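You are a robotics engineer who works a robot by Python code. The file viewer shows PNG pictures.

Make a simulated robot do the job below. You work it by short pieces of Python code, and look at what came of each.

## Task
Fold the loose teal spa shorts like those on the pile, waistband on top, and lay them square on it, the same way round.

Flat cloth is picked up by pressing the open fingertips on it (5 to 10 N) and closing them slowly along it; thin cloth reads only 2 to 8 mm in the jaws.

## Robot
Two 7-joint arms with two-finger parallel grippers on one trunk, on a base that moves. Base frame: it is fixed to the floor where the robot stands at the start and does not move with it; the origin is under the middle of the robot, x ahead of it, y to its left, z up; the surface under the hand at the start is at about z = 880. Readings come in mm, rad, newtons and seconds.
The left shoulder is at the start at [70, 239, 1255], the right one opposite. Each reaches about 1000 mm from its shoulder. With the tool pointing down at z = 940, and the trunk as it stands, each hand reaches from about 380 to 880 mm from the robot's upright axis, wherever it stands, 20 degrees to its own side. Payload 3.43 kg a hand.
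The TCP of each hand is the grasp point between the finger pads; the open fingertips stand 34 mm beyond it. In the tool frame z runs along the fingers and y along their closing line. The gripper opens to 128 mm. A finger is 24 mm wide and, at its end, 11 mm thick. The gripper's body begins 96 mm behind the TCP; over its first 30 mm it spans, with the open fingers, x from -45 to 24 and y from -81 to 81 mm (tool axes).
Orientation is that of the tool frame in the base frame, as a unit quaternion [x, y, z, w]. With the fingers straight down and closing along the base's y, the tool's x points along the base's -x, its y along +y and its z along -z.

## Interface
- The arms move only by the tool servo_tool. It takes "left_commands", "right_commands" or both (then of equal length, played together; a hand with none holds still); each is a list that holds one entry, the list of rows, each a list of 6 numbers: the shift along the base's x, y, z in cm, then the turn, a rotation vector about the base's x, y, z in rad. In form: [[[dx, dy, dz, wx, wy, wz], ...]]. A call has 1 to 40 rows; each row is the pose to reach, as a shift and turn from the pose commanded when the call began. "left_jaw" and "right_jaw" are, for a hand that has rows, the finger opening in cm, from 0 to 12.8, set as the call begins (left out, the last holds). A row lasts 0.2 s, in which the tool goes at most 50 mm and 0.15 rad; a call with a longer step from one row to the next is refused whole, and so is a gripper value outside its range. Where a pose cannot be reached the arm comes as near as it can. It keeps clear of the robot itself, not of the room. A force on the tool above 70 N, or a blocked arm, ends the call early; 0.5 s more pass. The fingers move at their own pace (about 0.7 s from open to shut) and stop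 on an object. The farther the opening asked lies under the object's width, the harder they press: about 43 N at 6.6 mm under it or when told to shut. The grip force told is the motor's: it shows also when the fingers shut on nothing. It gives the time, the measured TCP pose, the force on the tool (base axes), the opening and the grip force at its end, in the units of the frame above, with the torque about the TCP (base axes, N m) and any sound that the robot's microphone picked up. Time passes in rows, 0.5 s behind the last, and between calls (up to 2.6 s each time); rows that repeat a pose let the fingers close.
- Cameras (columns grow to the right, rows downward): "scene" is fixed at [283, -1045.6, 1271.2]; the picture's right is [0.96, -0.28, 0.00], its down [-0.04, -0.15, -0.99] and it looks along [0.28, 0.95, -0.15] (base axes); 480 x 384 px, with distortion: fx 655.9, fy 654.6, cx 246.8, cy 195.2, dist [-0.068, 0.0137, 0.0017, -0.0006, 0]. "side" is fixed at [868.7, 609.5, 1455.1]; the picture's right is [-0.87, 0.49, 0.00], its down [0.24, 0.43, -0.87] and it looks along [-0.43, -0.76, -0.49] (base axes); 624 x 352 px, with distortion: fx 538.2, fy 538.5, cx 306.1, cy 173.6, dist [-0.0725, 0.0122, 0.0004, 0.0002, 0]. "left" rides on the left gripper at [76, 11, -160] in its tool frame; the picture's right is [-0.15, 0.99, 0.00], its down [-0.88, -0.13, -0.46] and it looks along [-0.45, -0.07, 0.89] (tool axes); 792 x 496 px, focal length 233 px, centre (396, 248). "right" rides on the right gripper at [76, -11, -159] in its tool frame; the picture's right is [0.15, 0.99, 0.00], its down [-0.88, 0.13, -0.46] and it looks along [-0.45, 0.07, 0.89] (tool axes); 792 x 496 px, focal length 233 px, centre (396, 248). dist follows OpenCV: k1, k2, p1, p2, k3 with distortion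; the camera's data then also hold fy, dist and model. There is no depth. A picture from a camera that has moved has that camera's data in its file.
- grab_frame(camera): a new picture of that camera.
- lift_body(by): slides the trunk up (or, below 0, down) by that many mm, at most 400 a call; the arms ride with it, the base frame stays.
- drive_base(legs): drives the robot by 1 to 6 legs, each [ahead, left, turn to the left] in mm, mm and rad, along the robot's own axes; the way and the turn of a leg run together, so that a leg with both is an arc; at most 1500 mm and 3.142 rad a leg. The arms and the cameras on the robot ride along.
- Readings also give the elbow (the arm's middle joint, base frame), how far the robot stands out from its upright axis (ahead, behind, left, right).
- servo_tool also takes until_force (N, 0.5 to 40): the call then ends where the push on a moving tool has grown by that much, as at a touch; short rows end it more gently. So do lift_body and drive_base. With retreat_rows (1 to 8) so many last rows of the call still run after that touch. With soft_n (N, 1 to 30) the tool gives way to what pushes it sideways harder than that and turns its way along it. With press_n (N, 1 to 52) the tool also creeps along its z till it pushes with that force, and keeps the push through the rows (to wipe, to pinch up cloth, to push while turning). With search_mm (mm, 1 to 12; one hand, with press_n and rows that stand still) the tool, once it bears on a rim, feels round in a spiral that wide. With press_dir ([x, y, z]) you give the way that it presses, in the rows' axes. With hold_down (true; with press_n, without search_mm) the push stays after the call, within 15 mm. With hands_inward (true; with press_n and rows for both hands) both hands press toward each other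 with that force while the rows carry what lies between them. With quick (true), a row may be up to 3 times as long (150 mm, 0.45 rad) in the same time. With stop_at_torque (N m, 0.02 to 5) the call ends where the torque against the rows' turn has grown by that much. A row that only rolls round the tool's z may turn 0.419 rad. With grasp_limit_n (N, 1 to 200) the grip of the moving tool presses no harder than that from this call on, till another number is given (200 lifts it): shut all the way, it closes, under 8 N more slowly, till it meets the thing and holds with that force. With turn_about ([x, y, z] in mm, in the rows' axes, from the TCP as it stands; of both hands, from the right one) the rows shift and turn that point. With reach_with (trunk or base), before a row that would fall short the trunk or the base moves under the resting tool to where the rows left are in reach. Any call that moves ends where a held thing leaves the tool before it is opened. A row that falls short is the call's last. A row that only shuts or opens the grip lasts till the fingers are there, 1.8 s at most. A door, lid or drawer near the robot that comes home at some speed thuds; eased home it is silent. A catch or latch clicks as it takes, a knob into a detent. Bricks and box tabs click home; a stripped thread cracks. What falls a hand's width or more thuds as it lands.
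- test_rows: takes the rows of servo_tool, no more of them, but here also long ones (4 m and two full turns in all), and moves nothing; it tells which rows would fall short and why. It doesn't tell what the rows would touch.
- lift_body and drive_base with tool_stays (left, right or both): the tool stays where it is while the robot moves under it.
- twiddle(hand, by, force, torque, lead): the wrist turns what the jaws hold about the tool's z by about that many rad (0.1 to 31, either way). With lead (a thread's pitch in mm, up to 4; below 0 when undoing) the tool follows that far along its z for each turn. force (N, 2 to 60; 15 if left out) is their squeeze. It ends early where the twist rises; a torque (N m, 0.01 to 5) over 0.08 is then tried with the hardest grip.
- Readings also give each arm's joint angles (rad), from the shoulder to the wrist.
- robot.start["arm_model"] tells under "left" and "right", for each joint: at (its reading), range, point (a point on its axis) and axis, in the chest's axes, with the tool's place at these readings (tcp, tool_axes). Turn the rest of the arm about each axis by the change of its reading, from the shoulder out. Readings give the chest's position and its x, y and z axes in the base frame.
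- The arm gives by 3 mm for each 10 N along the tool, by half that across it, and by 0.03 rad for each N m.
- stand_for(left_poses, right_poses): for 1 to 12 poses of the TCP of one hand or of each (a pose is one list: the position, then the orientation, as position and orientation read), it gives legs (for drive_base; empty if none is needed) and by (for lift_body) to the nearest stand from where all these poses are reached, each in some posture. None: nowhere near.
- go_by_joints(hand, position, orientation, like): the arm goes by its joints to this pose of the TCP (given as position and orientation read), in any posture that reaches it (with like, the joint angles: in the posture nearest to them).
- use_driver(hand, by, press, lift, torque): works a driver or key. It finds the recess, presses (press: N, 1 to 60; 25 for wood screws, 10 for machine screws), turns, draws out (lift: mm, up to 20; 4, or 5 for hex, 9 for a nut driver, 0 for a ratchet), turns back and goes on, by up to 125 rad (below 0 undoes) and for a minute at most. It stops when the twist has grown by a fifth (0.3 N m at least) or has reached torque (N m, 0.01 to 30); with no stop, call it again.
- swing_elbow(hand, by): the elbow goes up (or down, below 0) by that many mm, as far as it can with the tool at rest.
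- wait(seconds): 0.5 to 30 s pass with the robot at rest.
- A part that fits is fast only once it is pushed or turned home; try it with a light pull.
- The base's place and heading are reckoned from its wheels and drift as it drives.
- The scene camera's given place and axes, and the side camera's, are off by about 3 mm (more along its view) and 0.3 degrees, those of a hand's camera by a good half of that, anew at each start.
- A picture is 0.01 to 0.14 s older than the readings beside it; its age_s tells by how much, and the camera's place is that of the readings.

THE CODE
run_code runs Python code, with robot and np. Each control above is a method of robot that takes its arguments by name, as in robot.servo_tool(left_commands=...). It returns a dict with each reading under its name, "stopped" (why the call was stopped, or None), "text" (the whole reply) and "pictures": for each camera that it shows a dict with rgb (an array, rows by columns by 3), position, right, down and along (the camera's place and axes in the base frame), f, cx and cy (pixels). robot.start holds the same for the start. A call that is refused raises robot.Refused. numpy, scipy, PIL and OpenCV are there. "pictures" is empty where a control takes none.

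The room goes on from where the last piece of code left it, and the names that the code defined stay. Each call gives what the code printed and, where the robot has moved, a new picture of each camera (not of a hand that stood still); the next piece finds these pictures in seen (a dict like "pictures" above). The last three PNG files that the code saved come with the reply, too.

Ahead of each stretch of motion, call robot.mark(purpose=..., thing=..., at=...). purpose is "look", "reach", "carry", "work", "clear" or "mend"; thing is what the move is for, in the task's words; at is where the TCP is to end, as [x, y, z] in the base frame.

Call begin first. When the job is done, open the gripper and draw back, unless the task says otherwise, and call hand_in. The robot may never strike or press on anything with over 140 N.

Request:
begin()

```text
The code runs in /workdir/runs/start0.
time_s: 0.0
left_position: [534.1, 299.0, 1156.4]
left_orientation: [-0.001, 1.0, -0.001, -0.001]
left_force: [0.0, 0.0, 0.0]
left_ft_torque: [0.0, 0.0, 0.0]
left_gripper_width: 128.0
left_gripper_force: 0.0
left_joint angles: [1.918, 0.949, -1.641, 1.97, -1.302, 1.686, -2.108]
left_elbow: [330.0, 569.0, 1347.0]
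right_position: [600.9, -280.5, 1198.8]
right_orientation: [0.0, 1.0, 0.0, -0.001]
right_force: [0.0, 0.0, 0.0]
right_ft_torque: [0.0, 0.0, 0.0]
right_gripper_width: 128.0
right_gripper_force: 0.0
right_joint angles: [1.981, 0.798, -1.684, 1.702, -1.265, 1.712, -2.232]
right_elbow: [367.0, -523.0, 1380.0]
trunk travel left (down, up): [-735.0, 205.0]
robot x, y, heading: [1.3, 3.3, -0.0]
stands out: [660.0, 300.0, 640.0, 600.0]
chest position: [5.0, 0.2, 1254.7]
chest axes: [[1.0, 0.0, -0.004], [0.0, 1.0, -0.0002], [0.004, 0.0002, 1.0]]
at 0 s; pictures: scene, right, left, side
```

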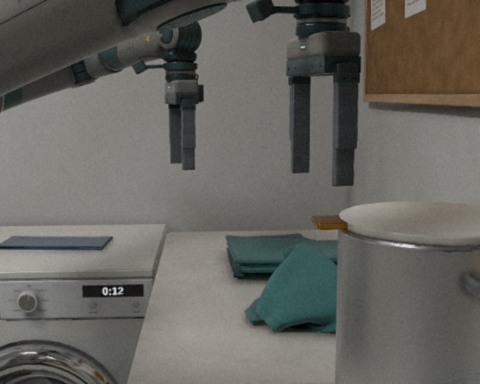

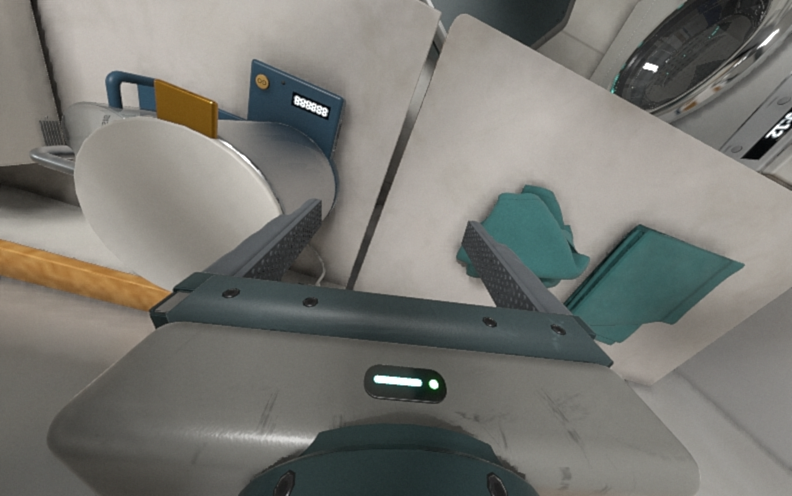

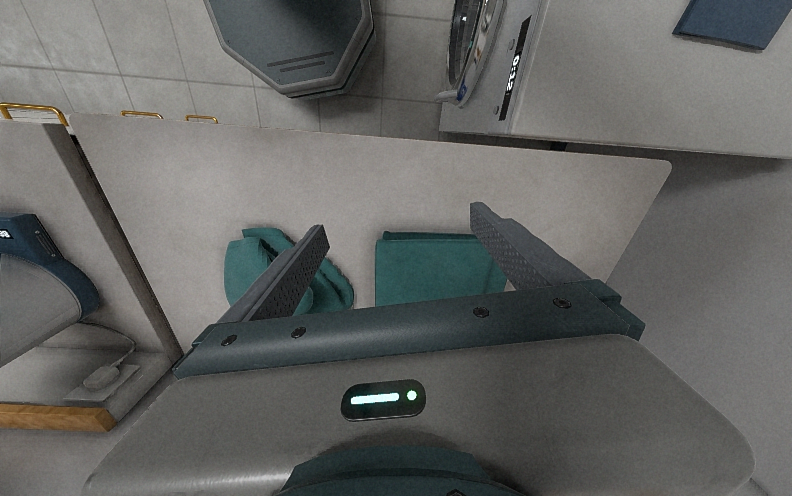

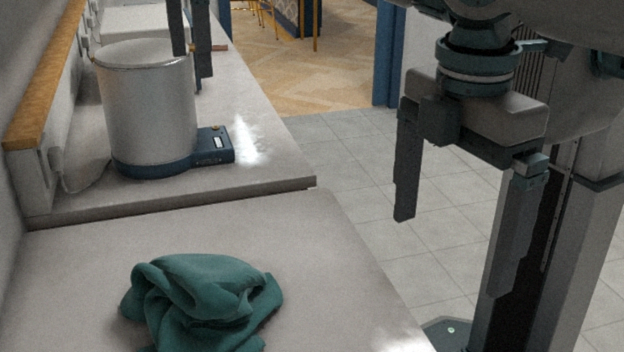

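```python
import numpy as np, cv2, os
from PIL import Image
print(robot.start.keys())
P=robot.start['pictures']
for k,v in P.items():
    print(k,{a:(np.round(b,4).tolist() if a!='rgb' and not isinstance(b,str) else (b if isinstance(b,str) else b.shape)) for a,b in v.items()})
print(robot.start['arm_model'])
print(os.getcwd(), os.listdir('.'))
def crop(p,x0,y0,x1,y1,s,name,gain=1.0):
    im=p['rgb'][y0:y1,x0:x1].astype(np.float32)*gain
    im=cv2.resize(im,None,fx=s,fy=s,interpolation=cv2.INTER_CUBIC)
    Image.fromarray(np.clip(im,0,255).astype(np.uint8)).save(name)
crop(P['scene'],200,200,380,350,6,'a.png',1.6)
crop(P['right'],430,160,770,370,4,'b.png',1.5)
crop(P['left'],200,190,540,330,4,'c.png',1.5)
```

```text
dict_keys(['stopped', 'text', 'time_s', 'left_position', 'left_orientation', 'left_force', 'left_ft_torque', 'left_gripper_width', 'left_gripper_force', 'left_joint angles', 'left_elbow', 'right_position', 'right_orientation', 'right_force', 'right_ft_torque', 'right_gripper_width', 'right_gripper_force', 'right_joint angles', 'right_elbow', 'trunk travel left (down, up)', 'robot x, y, heading', 'stands out', 'chest position', 'chest axes', 'pictures', 'arm_model'])
scene {'position': [283.0, -1045.6, 1271.2], 'right': [0.9594, -0.282, 0.0], 'down': [-0.0431, -0.1465, -0.9883], 'along': [0.2787, 0.9482, -0.1527], 'f': 655.9, 'cx': 246.8, 'cy': 195.2, 'fy': 654.6, 'dist': [-0.068, 0.0137, 0.0017, -0.0006, 0.0], 'model': 'radial', 'age_s': 0.041, 'rgb': (384, 480, 3)}
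right {'position': [525.1, -291.5, 1358.0], 'right': [-0.146, 0.9893, -0.0006], 'down': [0.8812, 0.1303, 0.4543], 'along': [0.4495, 0.0658, -0.8909], 'f': 232.8, 'cx': 396.0, 'cy': 248.0, 'age_s': 0.045, 'rgb': (496, 792, 3)}
left {'position': [459.2, 311.1, 1316.9], 'right': [0.1441, 0.9896, -0.0025], 'down': [0.8817, -0.1272, 0.4543], 'along': [0.4493, -0.0676, -0.8908], 'f': 232.8, 'cx': 396.0, 'cy': 248.0, 'age_s': 0.026, 'rgb': (496, 792, 3)}
side {'position': [868.7, 609.5, 1455.1], 'right': [-0.8726, 0.4885, 0.0], 'down': [0.2383, 0.4256, -0.873], 'along': [-0.4265, -0.7617, -0.4877], 'f': 538.2, 'cx': 306.1, 'cy': 173.6, 'fy': 538.5, 'dist': [-0.0725, 0.0122, 0.0004, 0.0002, 0.0], 'model': 'radial', 'age_s': 0.045, 'rgb': (352, 624, 3)}
{'left': {'at': [1.91812, 0.94859, -1.64009, 1.96978, -1.30236, 1.68599, -2.10923], 'range': [[-1.15192, 2.96706], [-0.40143, 2.56563], [-2.56563, 2.56563], [0.03491, 2.51327], [-2.86234, 2.86234], [-2.00713, 2.00713], [-3.00197, 3.00197]], 'point': [[65.0, 163.1, 0.6], [65.0, 239.2, 0.7], [135.3, 343.7, 26.5], [325.1, 568.4, 93.6], [406.5, 493.7, 115.2], [523.4, 298.8, 142.4], [523.7, 298.8, 87.4]], 'axis': [[0.0, -1.0, -0.0002], [-0.344, -0.0002, 0.939], [-0.5472, -0.8126, -0.2007], [0.2903, 0.0406, -0.9561], [-0.5107, 0.8515, -0.119], [0.8573, 0.5148, 0.0048], [-0.0062, 0.001, 1.0]], 'slides': [False, False, False, False, False, False, False], 'tcp': [524.8, 298.6, -93.6], 'tool_axes': [[-1.0, -0.0024, -0.0061], [-0.0024, 1.0, -0.001], [0.0062, -0.001, -1.0]]}, 'right': {'at': [1.98025, 0.79779, -1.68389, 1.70135, -1.26606, 1.7113, -2.2321], 'range': [[-1.15192, 2.96706], [-0.40143, 2.56563], [-2.56563, 2.56563], [0.03491, 2.51327], [-2.86234, 2.86234], [-2.00713, 2.00713], [-3.00197, 3.00197]], 'point': [[65.0, -163.5, 0.6], [65.0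, -239.7, 0.6], [147.2, -331.7, 36.6], [361.7, -523.7, 126.7], [450.8, -459.8, 152.1], [589.8, -281.0, 185.1], [590.2, -280.9, 130.1]], 'axis': [[0.0, -1.0, -0.0002], [0.4017, 0.0002, -0.9158], [0.6395, -0.7159, 0.2804], [-0.3252, 0.0786, 0.9424], [0.6074, 0.7811, 0.1444], [-0.789, 0.6144, -0.0051], [0.0067, 0.0003, -1.0]], 'slides': [False, False, False, False, False, False, False], 'tcp': [591.4, -280.9, -50.9], 'tool_axes': [[-1.0, 0.0003, -0.0067], [0.0003, 1.0, 0.0004], [0.0067, 0.0003, -1.0]]}}
/workdir/runs/start0 ['now.json', '.link', '.new', '.mark', '.shown', 'printed.txt', 'pics']
at 0 s; pictures: a.png, b.png, c.png
```

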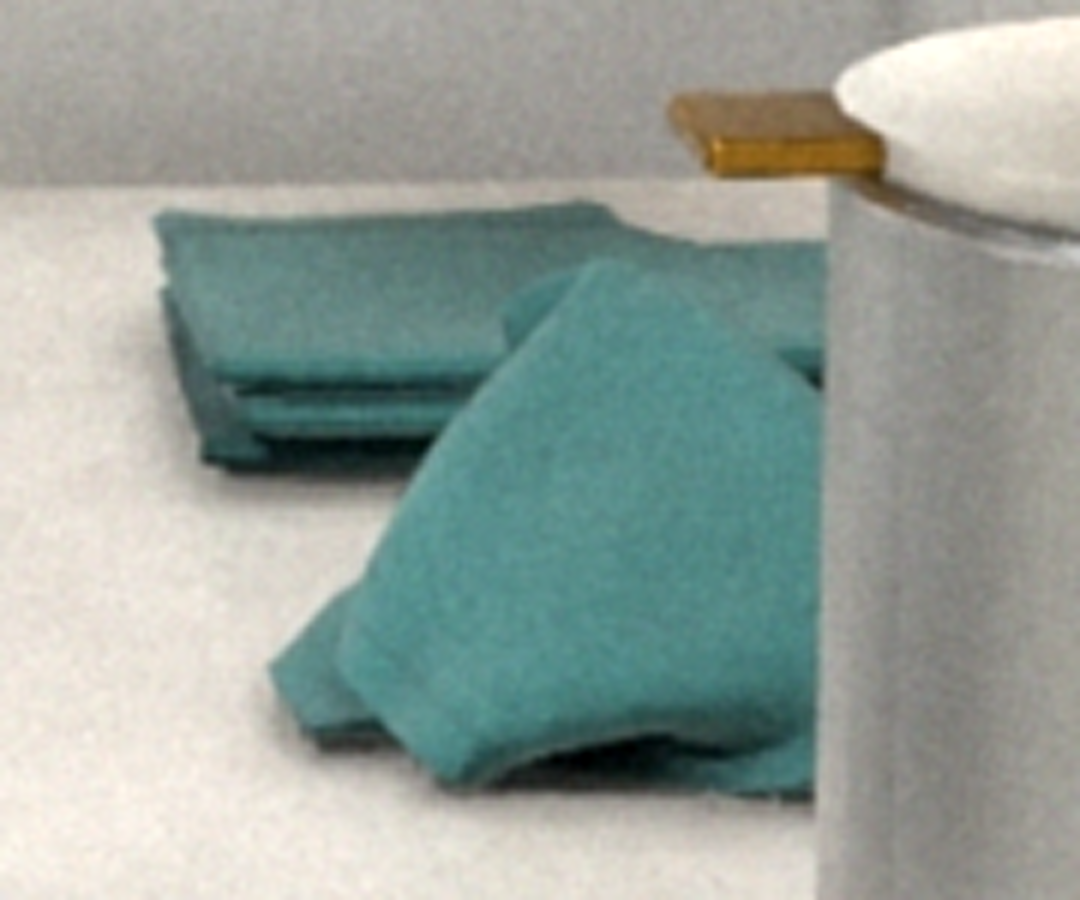

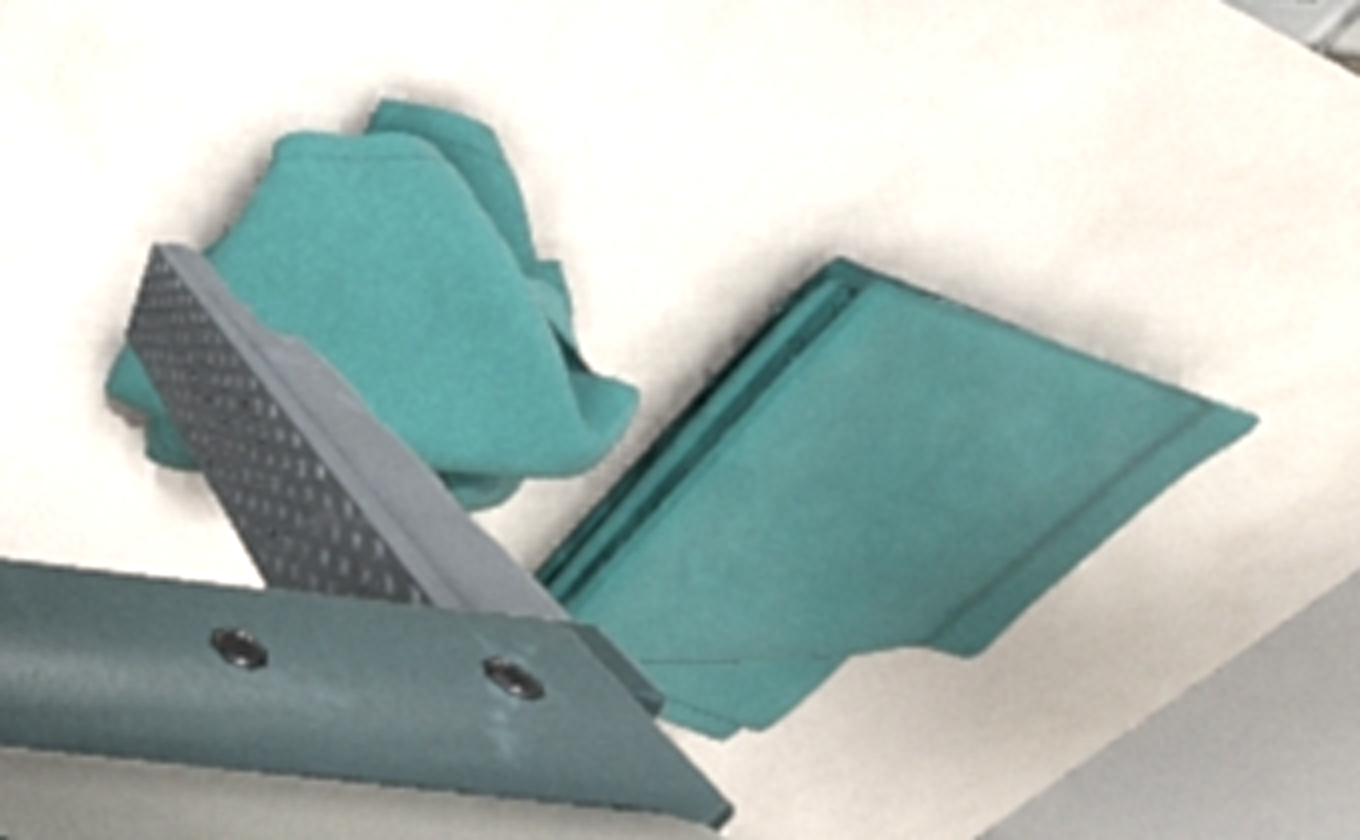

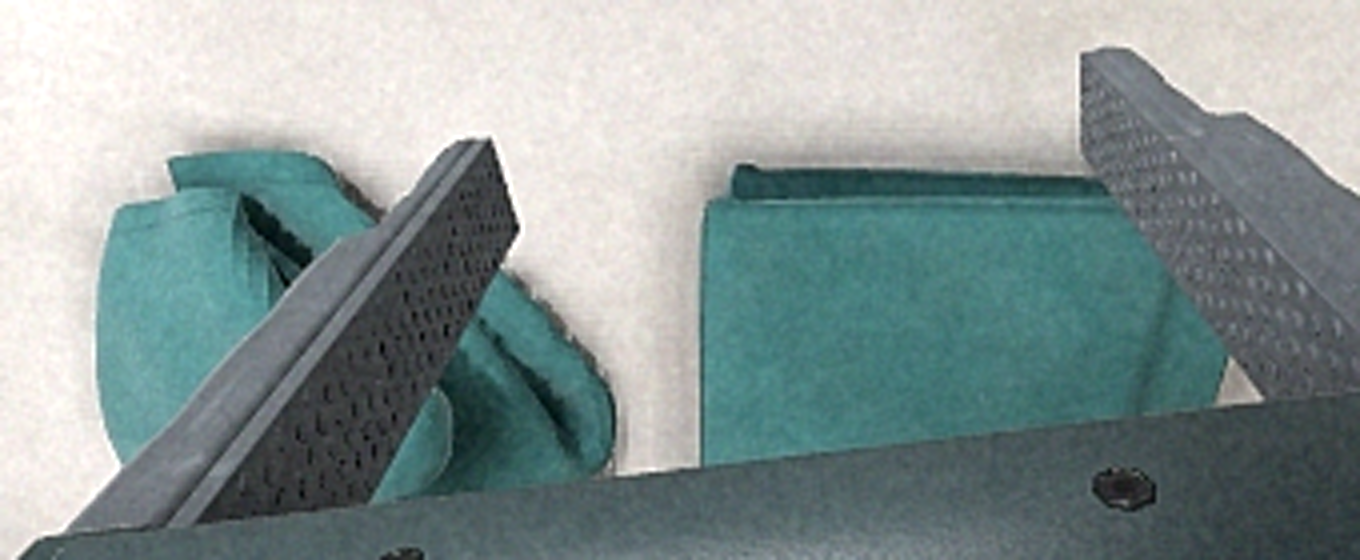

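```python
from scipy.spatial.transform import Rotation as Rot
def proj(p,X):
    X=np.asarray(X,float); d=X-np.array(p['position'])
    x=d@np.array(p['right']); y=d@np.array(p['down']); z=d@np.array(p['along'])
    x=x/z; y=y/z
    if 'dist' in p and p['dist'] is not None:
        k1,k2,p1,p2,k3=p['dist']; r2=x*x+y*y
        f=1+k1*r2+k2*r2**2+k3*r2**3
        x,y=x*f+2*p1*x*y+p2*(r2+2*x*x), y*f+p1*(r2+2*y*y)+2*p2*x*y
    u=p['cx']+p['f']*x; v=p['cy']+p.get('fy',p['f'])*y
    u=np.where(z>0,u,-1e4)
    return np.stack([u,v],-1)
def ray(p,u,v):
    x=(u-p['cx'])/p['f']; y=(v-p['cy'])/p.get('fy',p['f'])
    if 'dist' in p and p['dist'] is not None:
        K=np.array([[p['f'],0,p['cx']],[0,p['fy'],p['cy']],[0,0,1]])
        x,y=cv2.undistortPoints(np.array([[[u,v]]],float),K,np.array(p['dist']))[0,0]
    d=x*np.array(p['right'])+y*np.array(p['down'])+np.array(p['along'])
    return np.array(p['position'],float),d/np.linalg.norm(d)
def onz(p,u,v,z=880):
    o,d=ray(p,u,v); return o+d*(z-o[2])/d[2]
def tri(*obs):
    A=np.zeros((3,3));b=np.zeros(3);R=[]
    for p,u,v in obs:
        o,d=ray(p,u,v); M=np.eye(3)-np.outer(d,d); A+=M;b+=M@o;R.append((o,M))
    X=np.linalg.solve(A,b)
    return np.round(X,1),[round(float(np.linalg.norm(M@(X-o))),1) for o,M in R]
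def ortho(p,z=880,xr=(350,1000),yr=(-250,750),s=1.2,name=None,gain=1.2,grid=50):
    # picture: up = +x, left = +y
    xs=np.arange(xr[1],xr[0],-1/s); ys=np.arange(yr[1],yr[0],-1/s)
    Y,X=np.meshgrid(ys,xs)
    uv=proj(p,np.stack([X,Y,np.full_like(X,z)],-1)).astype(np.float32)
    im=cv2.remap(p['rgb'],uv[...,0],uv[...,1],cv2.INTER_CUBIC)
    im=np.clip(im.astype(np.float32)*gain,0,255).astype(np.uint8)
    if grid:
        ov=im.copy()
        for x in range(int(np.ceil(xr[0]/grid)*grid),xr[1],grid):
            r=int(round((xr[1]-x)*s)); cv2.line(ov,(0,r),(im.shape[1],r),(255,255,0),1)
        for y in range(int(np.ceil(yr[0]/grid)*grid),yr[1],grid):
            c=int(round((yr[1]-y)*s)); cv2.line(ov,(c,0),(c,im.shape[0]),(255,255,0),1)
        im=cv2.addWeighted(ov,0.25,im,0.75,0)
        for x in range(int(np.ceil(xr[0]/grid)*grid),xr[1],grid):
            r=int(round((xr[1]-x)*s)); cv2.putText(im,str(x),(2,r-2),0,0.4,(255,0,0),1)
        for y in range(int(np.ceil(yr[0]/grid)*grid),yr[1],grid):
            c=int(round((yr[1]-y)*s)); cv2.putText(im,str(y),(c+2,12),0,0.4,(255,0,0),1)
    if name: Image.fromarray(im).save(name)
    return im
ortho(P['left'],name='a.png');ortho(P['right'],name='b.png');ortho(P['side'],name='c.png')
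```

```text
at 0 s; pictures: a.png, b.png, c.png
```

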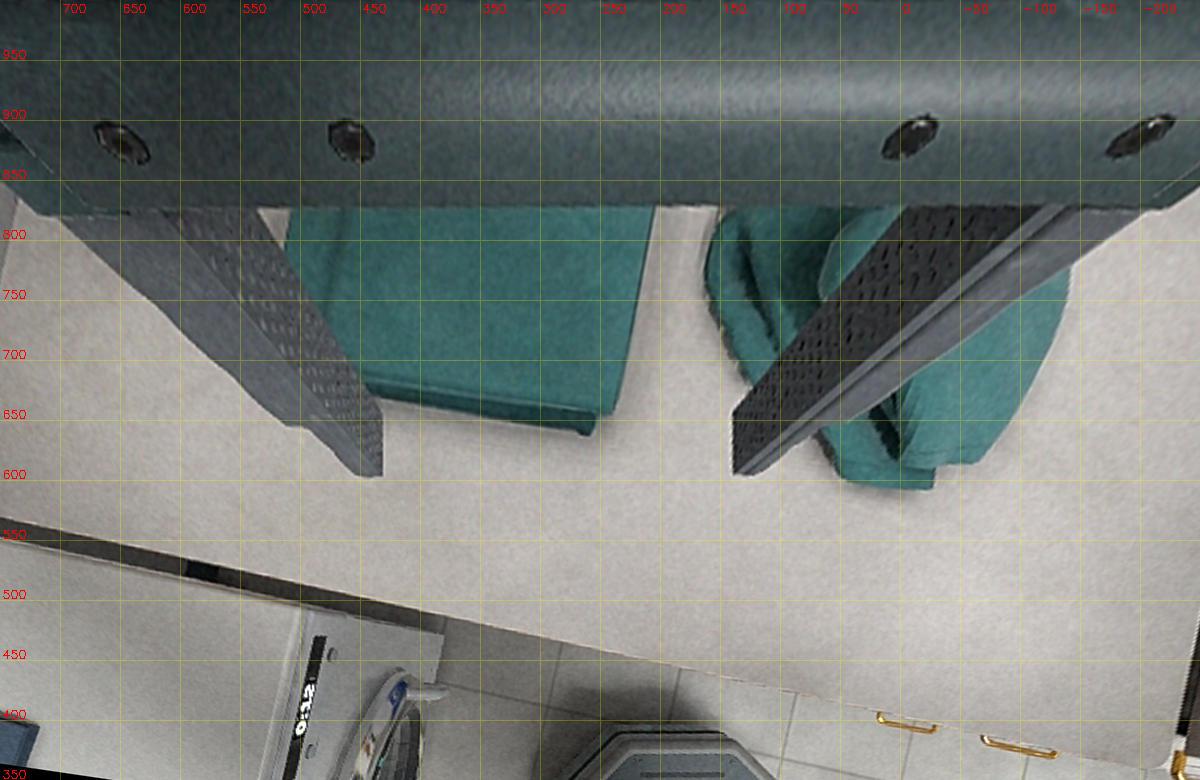

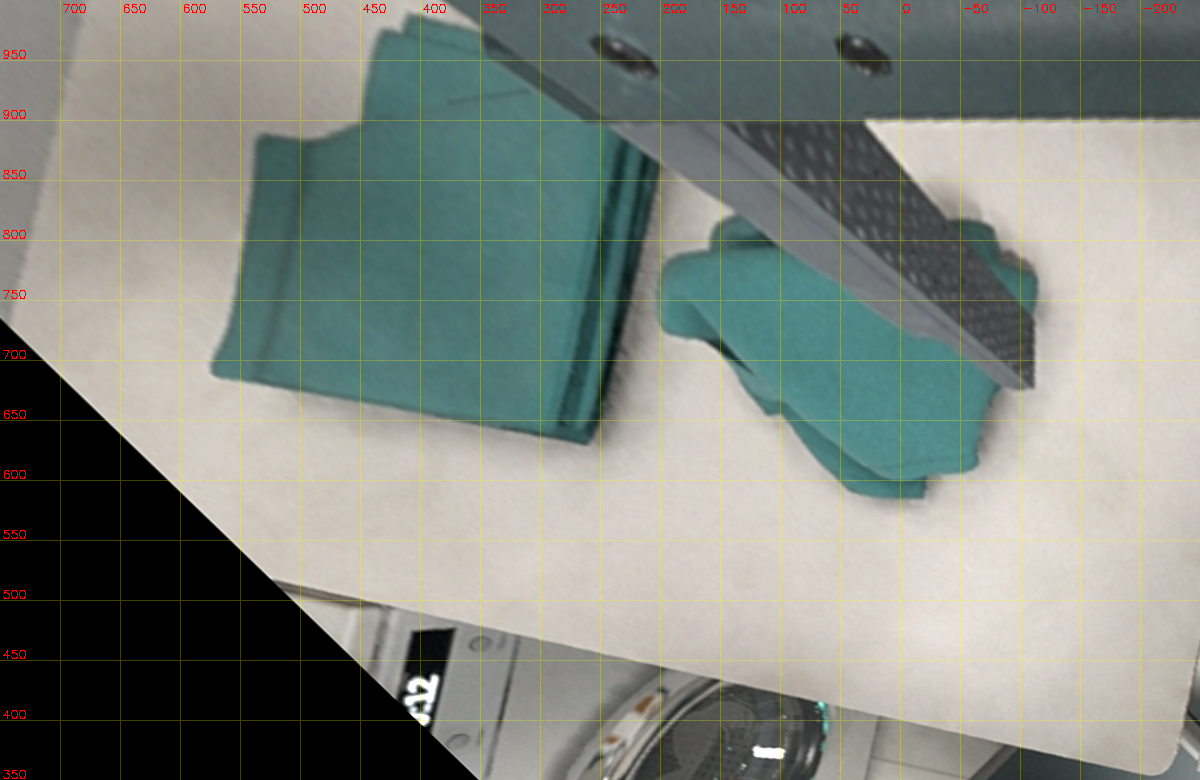

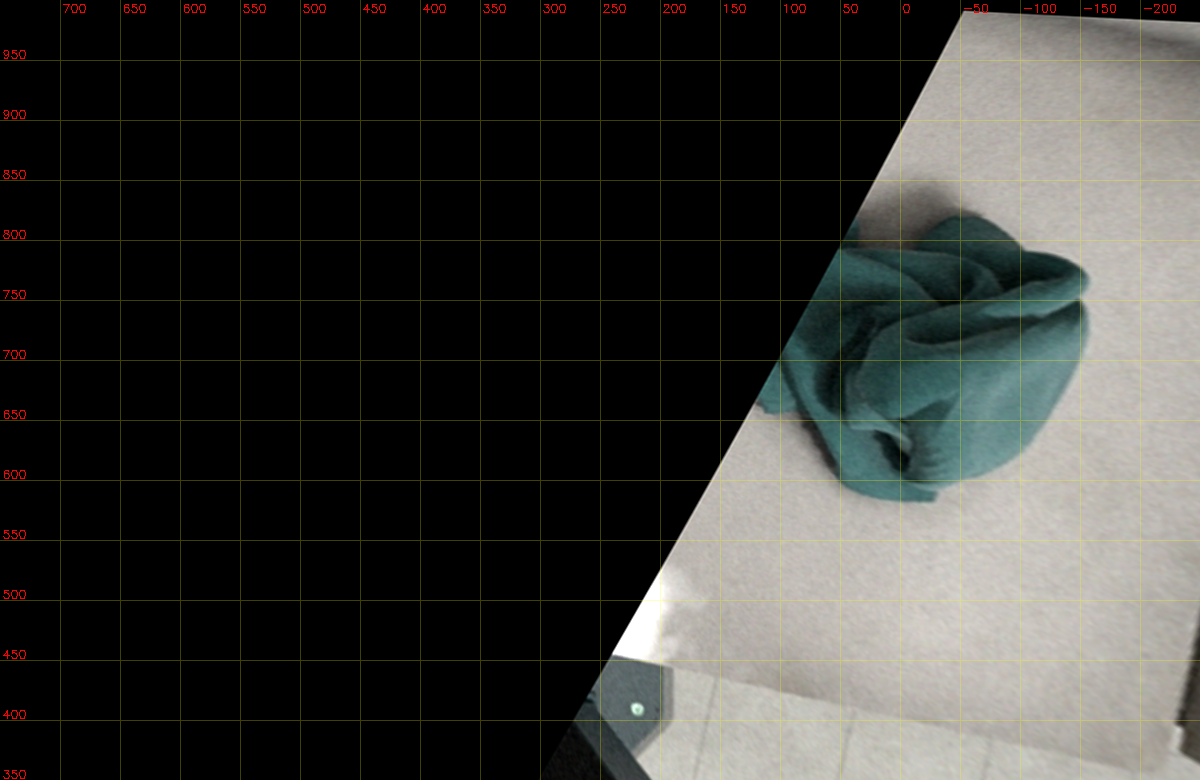

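```python
def crop(p,x0,y0,x1,y1,s,name,gain=1.0,gamma=1.0,ticks=True):
    im=p['rgb'][y0:y1,x0:x1].astype(np.float32)/255
    im=cv2.resize(im,None,fx=s,fy=s,interpolation=cv2.INTER_CUBIC)
    im=np.clip(np.clip(im*gain,0,1)**gamma*255,0,255).astype(np.uint8)
    if ticks:
        st=10 if s>=6 else (20 if s>=3 else 50)
        for x in range((x0//st+1)*st,x1,st):
            c=int((x-x0+0.5)*s); cv2.line(im,(c,0),(c,8),(255,0,0),1); cv2.putText(im,str(x),(c-12,20),0,0.4,(255,0,0),1)
        for y in range((y0//st+1)*st,y1,st):
            r=int((y-y0+0.5)*s); cv2.line(im,(0,r),(8,r),(255,0,0),1); cv2.putText(im,str(y),(10,r+4),0,0.4,(255,0,0),1)
    if name: Image.fromarray(im).save(name)
    return im
crop(P['side'],105,240,300,352,7,'a.png',2.0,0.8)
crop(P['left'],215,215,365,320,9,'b.png',2.0,0.9)
crop(P['right'],450,175,600,300,9,'c.png',1.6,1)
```

```text
at 0 s; pictures: a.png, b.png, c.png
```

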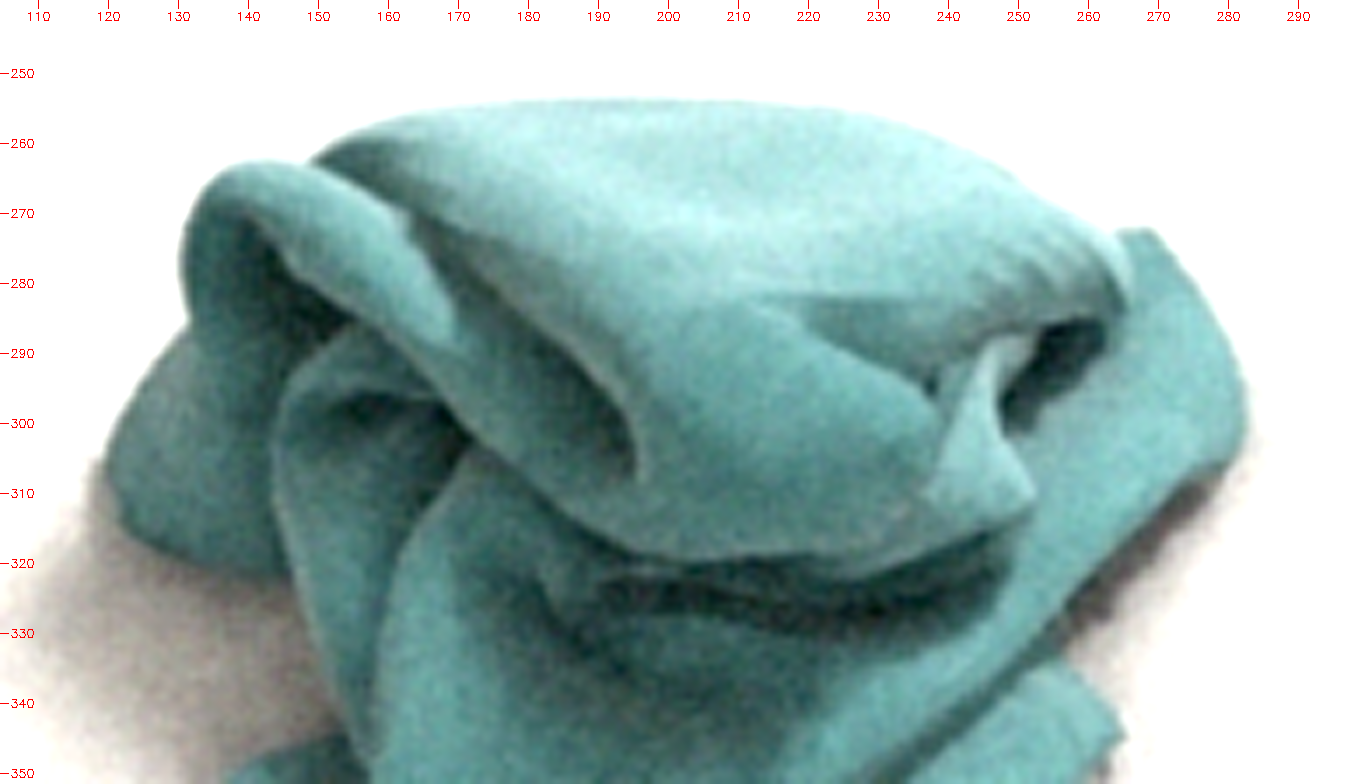

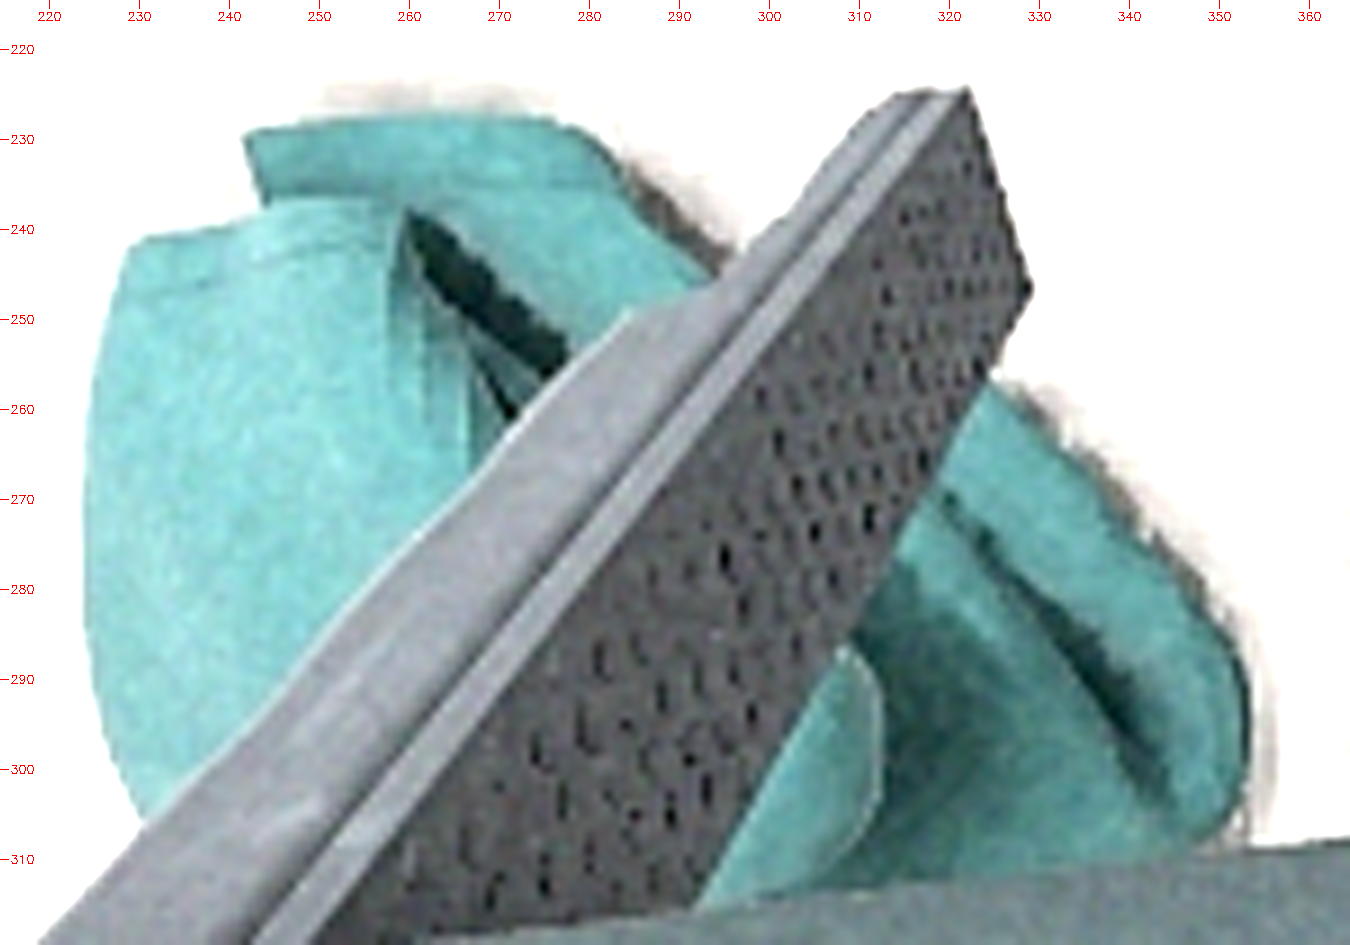

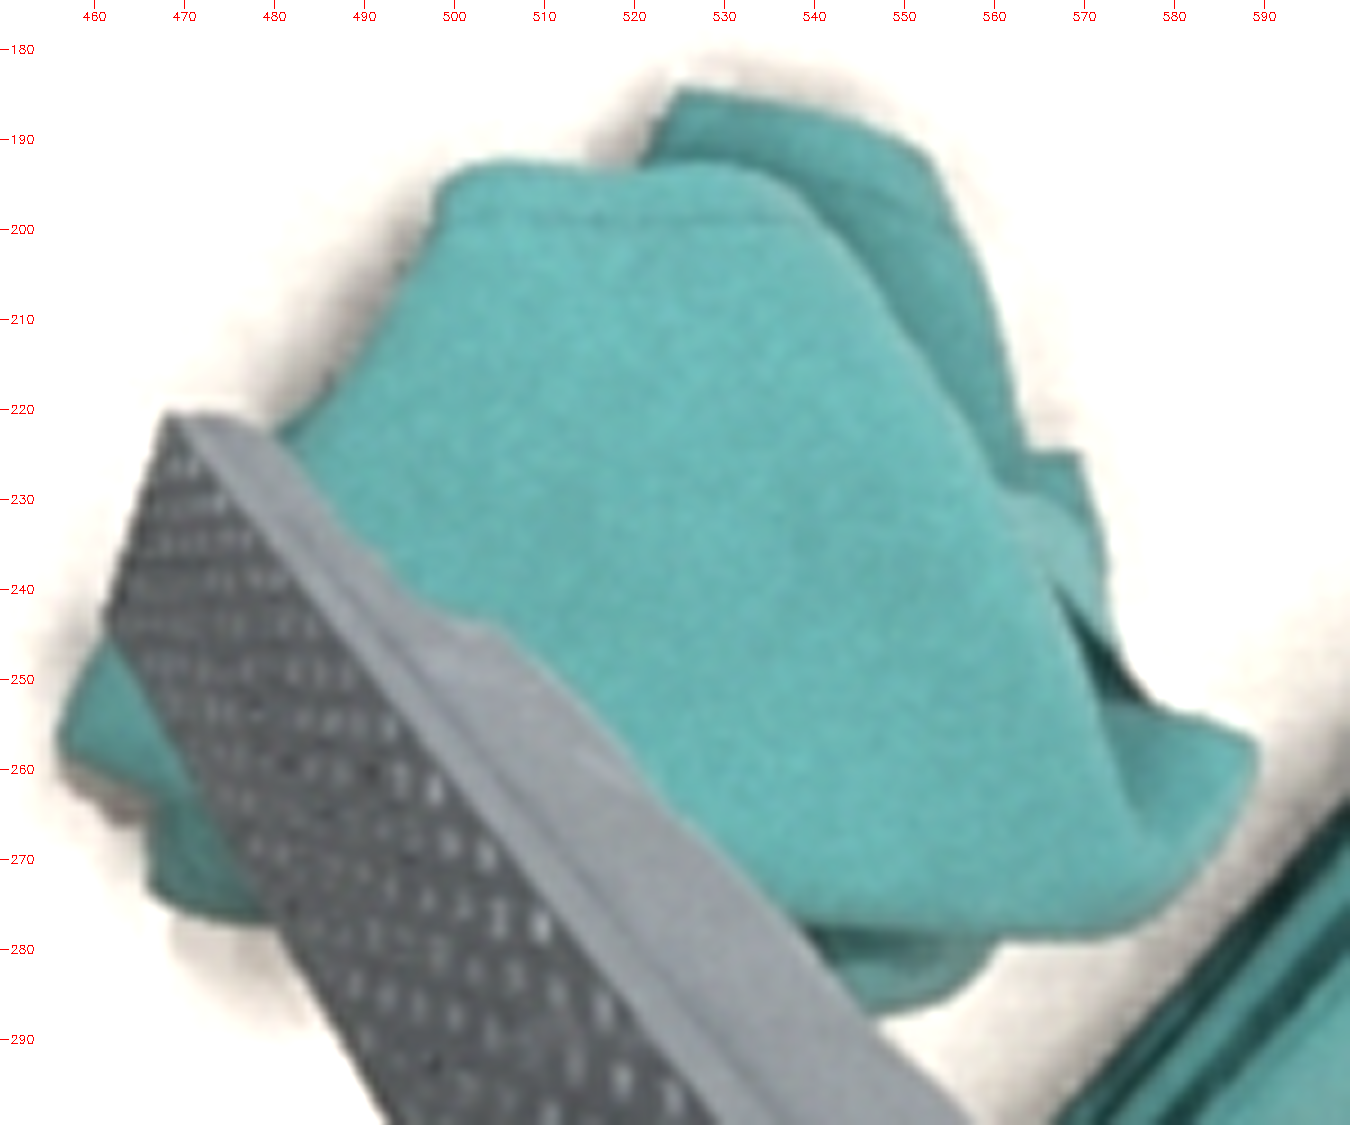

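```python
print('corner',tri((P['left'],242,229.5),(P['right'],525,184.5),(P['side'],269,272.5),(P['scene'],245,311)))
print('corner2',tri((P['right'],569.5,225),(P['side'],265,344)))
print('pile near-left',tri((P['right'],744,265),(P['scene'],225.5,236)))
print('pile near-right',tri((P['left'],376.5,240.5),(P['scene'],235.5,262)))
print('pile far waist',tri((P['right'],672.5,324),(P['scene'],299,233.5)))
print('heap top',tri((P['right'],577,270),(P['scene'],301,243)))
for n,u,v in [('side',22,232),('side',328,188),('side',316,177),('side',25,219),('left',670,160),('left',608,280),('left',70,114),('left',182,350),('right',462,14),('right',650,384),('scene',167,232),('scene',335,229)]:
    print(n,u,v,onz(P[n],u,v).round())
print('counter corner',tri((P['side'],316,177),(P['left'],64,124),(P['right'],440,10)))
print('urn tab',tri((P['scene'],312,216),(P['side'],227,45)))
print(robot.start['text'])
```

```text
corner (array([586.3, -16.3, 894.9]), [3.4, 10.0, 4.8, 10.6])
corner2 (array([655.3, 111.6, 880.1]), [0.8, 0.8])
pile near-left (array([676.8, 490.9, 924.7]), [2.9, 2.9])
pile near-right (array([638. , 247.1, 921.7]), [0.3, 0.3])
pile far waist (array([855.3, 452.1, 927.2]), [3.3, 3.3])
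heap top (array([709.2,  67.9, 997. ]), [5.7, 5.7])
side 22 232 [ 938. -353.  880.]
side 328 188 [ 356. -212.  880.]
side 316 177 [ 354. -265.  880.]
side 25 219 [ 929. -398.  880.]
left 670 160 [576. 781. 880.]
left 608 280 [828. 740. 880.]
left 70 114 [ 360. -214.  880.]
left 182 350 [ 905. -344.  880.]
right 462 14 [ 356. -215.  880.]
right 650 384 [1140.  641.  880.]
scene 167 232 [583. 784. 880.]
scene 335 229 [1062.  687.  880.]
counter corner (array([ 363.6, -247.7,  882.6]), [7.5, 12.3, 6.5])
urn tab (array([ 501.8, -435.9, 1149.2]), [27.3, 27.3])
time_s: 0.0
left_position: [534.1, 299.0, 1156.4]
left_orientation: [-0.001, 1.0, -0.001, -0.001]
left_force: [0.0, 0.0, 0.0]
left_ft_torque: [0.0, 0.0, 0.0]
left_gripper_width: 128.0
left_gripper_force: 0.0
left_joint angles: [1.918, 0.949, -1.641, 1.97, -1.302, 1.686, -2.108]
left_elbow: [330.0, 569.0, 1347.0]
right_position: [600.9, -280.5, 1198.8]
right_orientation: [0.0, 1.0, 0.0, -0.001]
right_force: [0.0, 0.0, 0.0]
right_ft_torque: [0.0, 0.0, 0.0]
right_gripper_width: 128.0
right_gripper_force: 0.0
right_joint angles: [1.981, 0.798, -1.684, 1.702, -1.265, 1.712, -2.232]
right_elbow: [367.0, -523.0, 1380.0]
trunk travel left (down, up): [-735.0, 205.0]
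robot x, y, heading: [1.3, 3.3, -0.0]
stands out: [660.0, 300.0, 640.0, 600.0]
chest position: [5.0, 0.2, 1254.7]
chest axes: [[1.0, 0.0, -0.004], [0.0, 1.0, -0.0002], [0.004, 0.0002, 1.0]]
at 0 s; pictures: none, as the robot has not moved
```

```python
from scipy.spatial.transform import Slerp
from scipy.interpolate import PchipInterpolator, CubicSpline
R0=Rot.from_quat([0,1,0,0])
def ori(yaw=0,pitch=0,roll=0):
    # yaw about base z (deg); pitch>0: fingers lean toward the yawed +x; roll>0: fingers lean toward the yawed +y
    return Rot.from_euler('z',yaw,degrees=True)*Rot.from_euler('y',-pitch,degrees=True)*Rot.from_euler('x',roll,degrees=True)*R0
last=robot.start
def pose(h): return np.array(last[h+'_position'],float),Rot.from_quat(last[h+'_orientation'])
def rows_from(h,Ps,Rs):
    p0,r0=pose(h)
    return [list(map(float,np.r_[(p-p0)/10,(r*r0.inv()).as_rotvec()])) for p,r in zip(Ps,Rs)]
def path(h,wps,n=None,v=35,w=0.11,ease=True):
    p0,r0=pose(h); Ps=[p0]+[np.array(p,float) for p,_ in wps]; Rs=[r0]
    for _,r in wps: Rs.append(Rs[-1] if r is None else r)
    seg=[max(np.linalg.norm(Ps[i+1]-Ps[i])/v,(Rs[i+1]*Rs[i].inv()).magnitude()/w,1e-3) for i in range(len(wps))]
    t=np.r_[0,np.cumsum(seg)]
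    if n is None: n=max(2,int(np.ceil(t[-1]*1.2)))
    s=np.arange(1,n+1)/n
    if ease: s=0.6*s+0.4*(3*s*s-2*s**3)
    tt=np.clip(s*t[-1],0,t[-1])
    f=PchipInterpolator(t,np.array(Ps)); sl=Slerp(t,Rot.concatenate(Rs))
    return f(tt),sl(tt)
def show(r):
    print('t',r['time_s'],'stopped',r['stopped'])
    for h in('left','right'):
        print(h,r[h+'_position'],r[h+'_orientation'],'F',r[h+'_force'],'w',r[h+'_gripper_width'],r[h+'_gripper_force'],'elbow',r[h+'_elbow'],'q',r[h+'_joint angles'])
def plan(L=None,R=None,n=None,v=35,w=0.11,hold=0,ease=True):
    d={'left':L,'right':R}; d={h:x for h,x in d.items() if x is not None}
    if n is None: n=max(len(path(h,x,v=v,w=w)[0]) for h,x in d.items())
    kw={}
    for h,x in d.items():
        rr=rows_from(h,*path(h,x,n=n,v=v,w=w,ease=ease)); kw[h+'_commands']=[rr+[rr[-1]]*hold]
    return kw
def servo(quiet=False,**kw):
    global last
    last=robot.servo_tool(**kw)
    if not quiet: show(last)
    return last
def move(L=None,R=None,n=None,v=35,w=0.11,hold=0,ease=True,**kw):
    return servo(**plan(L,R,n,v,w,hold,ease),**kw)
def test(L=None,R=None,**k):
    t=robot.test_rows(**plan(L,R,**k)); print(t['text']); return t
L=[((800,340,1125),ori(0))]; R=[((645,-20,1060),ori(0))]
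t=test(L,R)
```

```text
every row is in reach
at 0 s; pictures: scene, side
```

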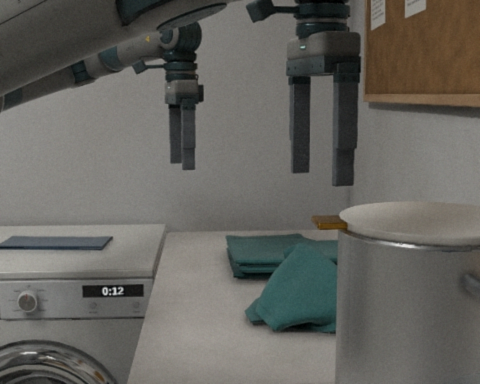

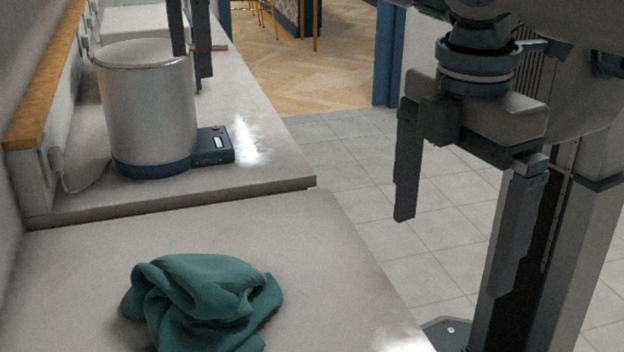

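```python
robot.mark(purpose="reach",thing="loose teal spa shorts",at=[645,-20,1060])
r=move(L,R)
print(r['pictures'].keys())
```

```text
t 3.5 stopped None
left [798.5, 339.7, 1126.3] [-0.001, 1.0, -0.001, -0.001] F [-0.1, 0.7, 0.2] w 128.0 0.0 elbow [462.0, 401.0, 1326.0] q [1.758, 0.461, -1.672, 0.744, -1.445, 1.677, -2.859]
right [643.9, -19.7, 1060.8] [0.0, 1.0, 0.0, -0.001] F [0.9, 0.3, 0.3] w 128.0 0.1 elbow [486.0, -321.0, 1327.0] q [1.754, 0.267, -1.735, 1.489, -1.388, 1.471, -1.943]
dict_keys([])
at 4 s; pictures: scene, right, left, side
```

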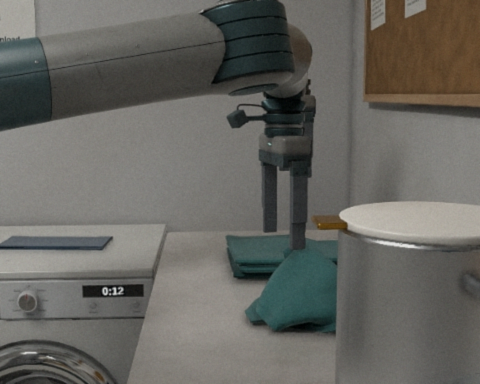

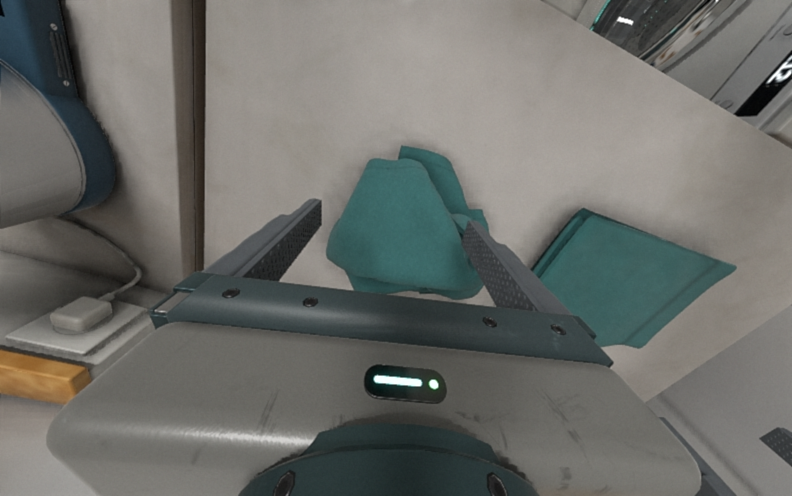

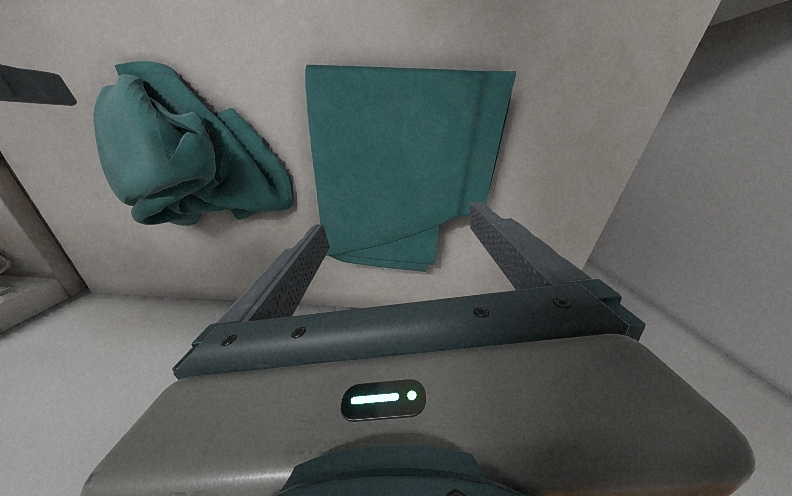

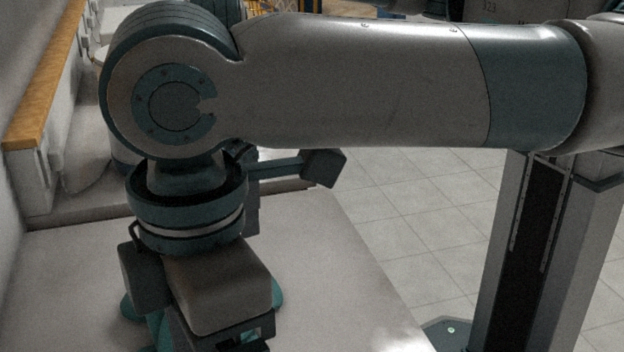

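```python
S1=dict(seen)
ortho(S1['left'],z=925,xr=(580,1000),yr=(130,560),s=2.4,name='a.png',gain=1.9)
crop(S1['left'],80,45,310,235,6,'b.png',2.2,0.85)
crop(S1['right'],315,135,500,305,7,'c.png',1.8,1)
```

```text
at 4 s; pictures: a.png, b.png, c.png
```

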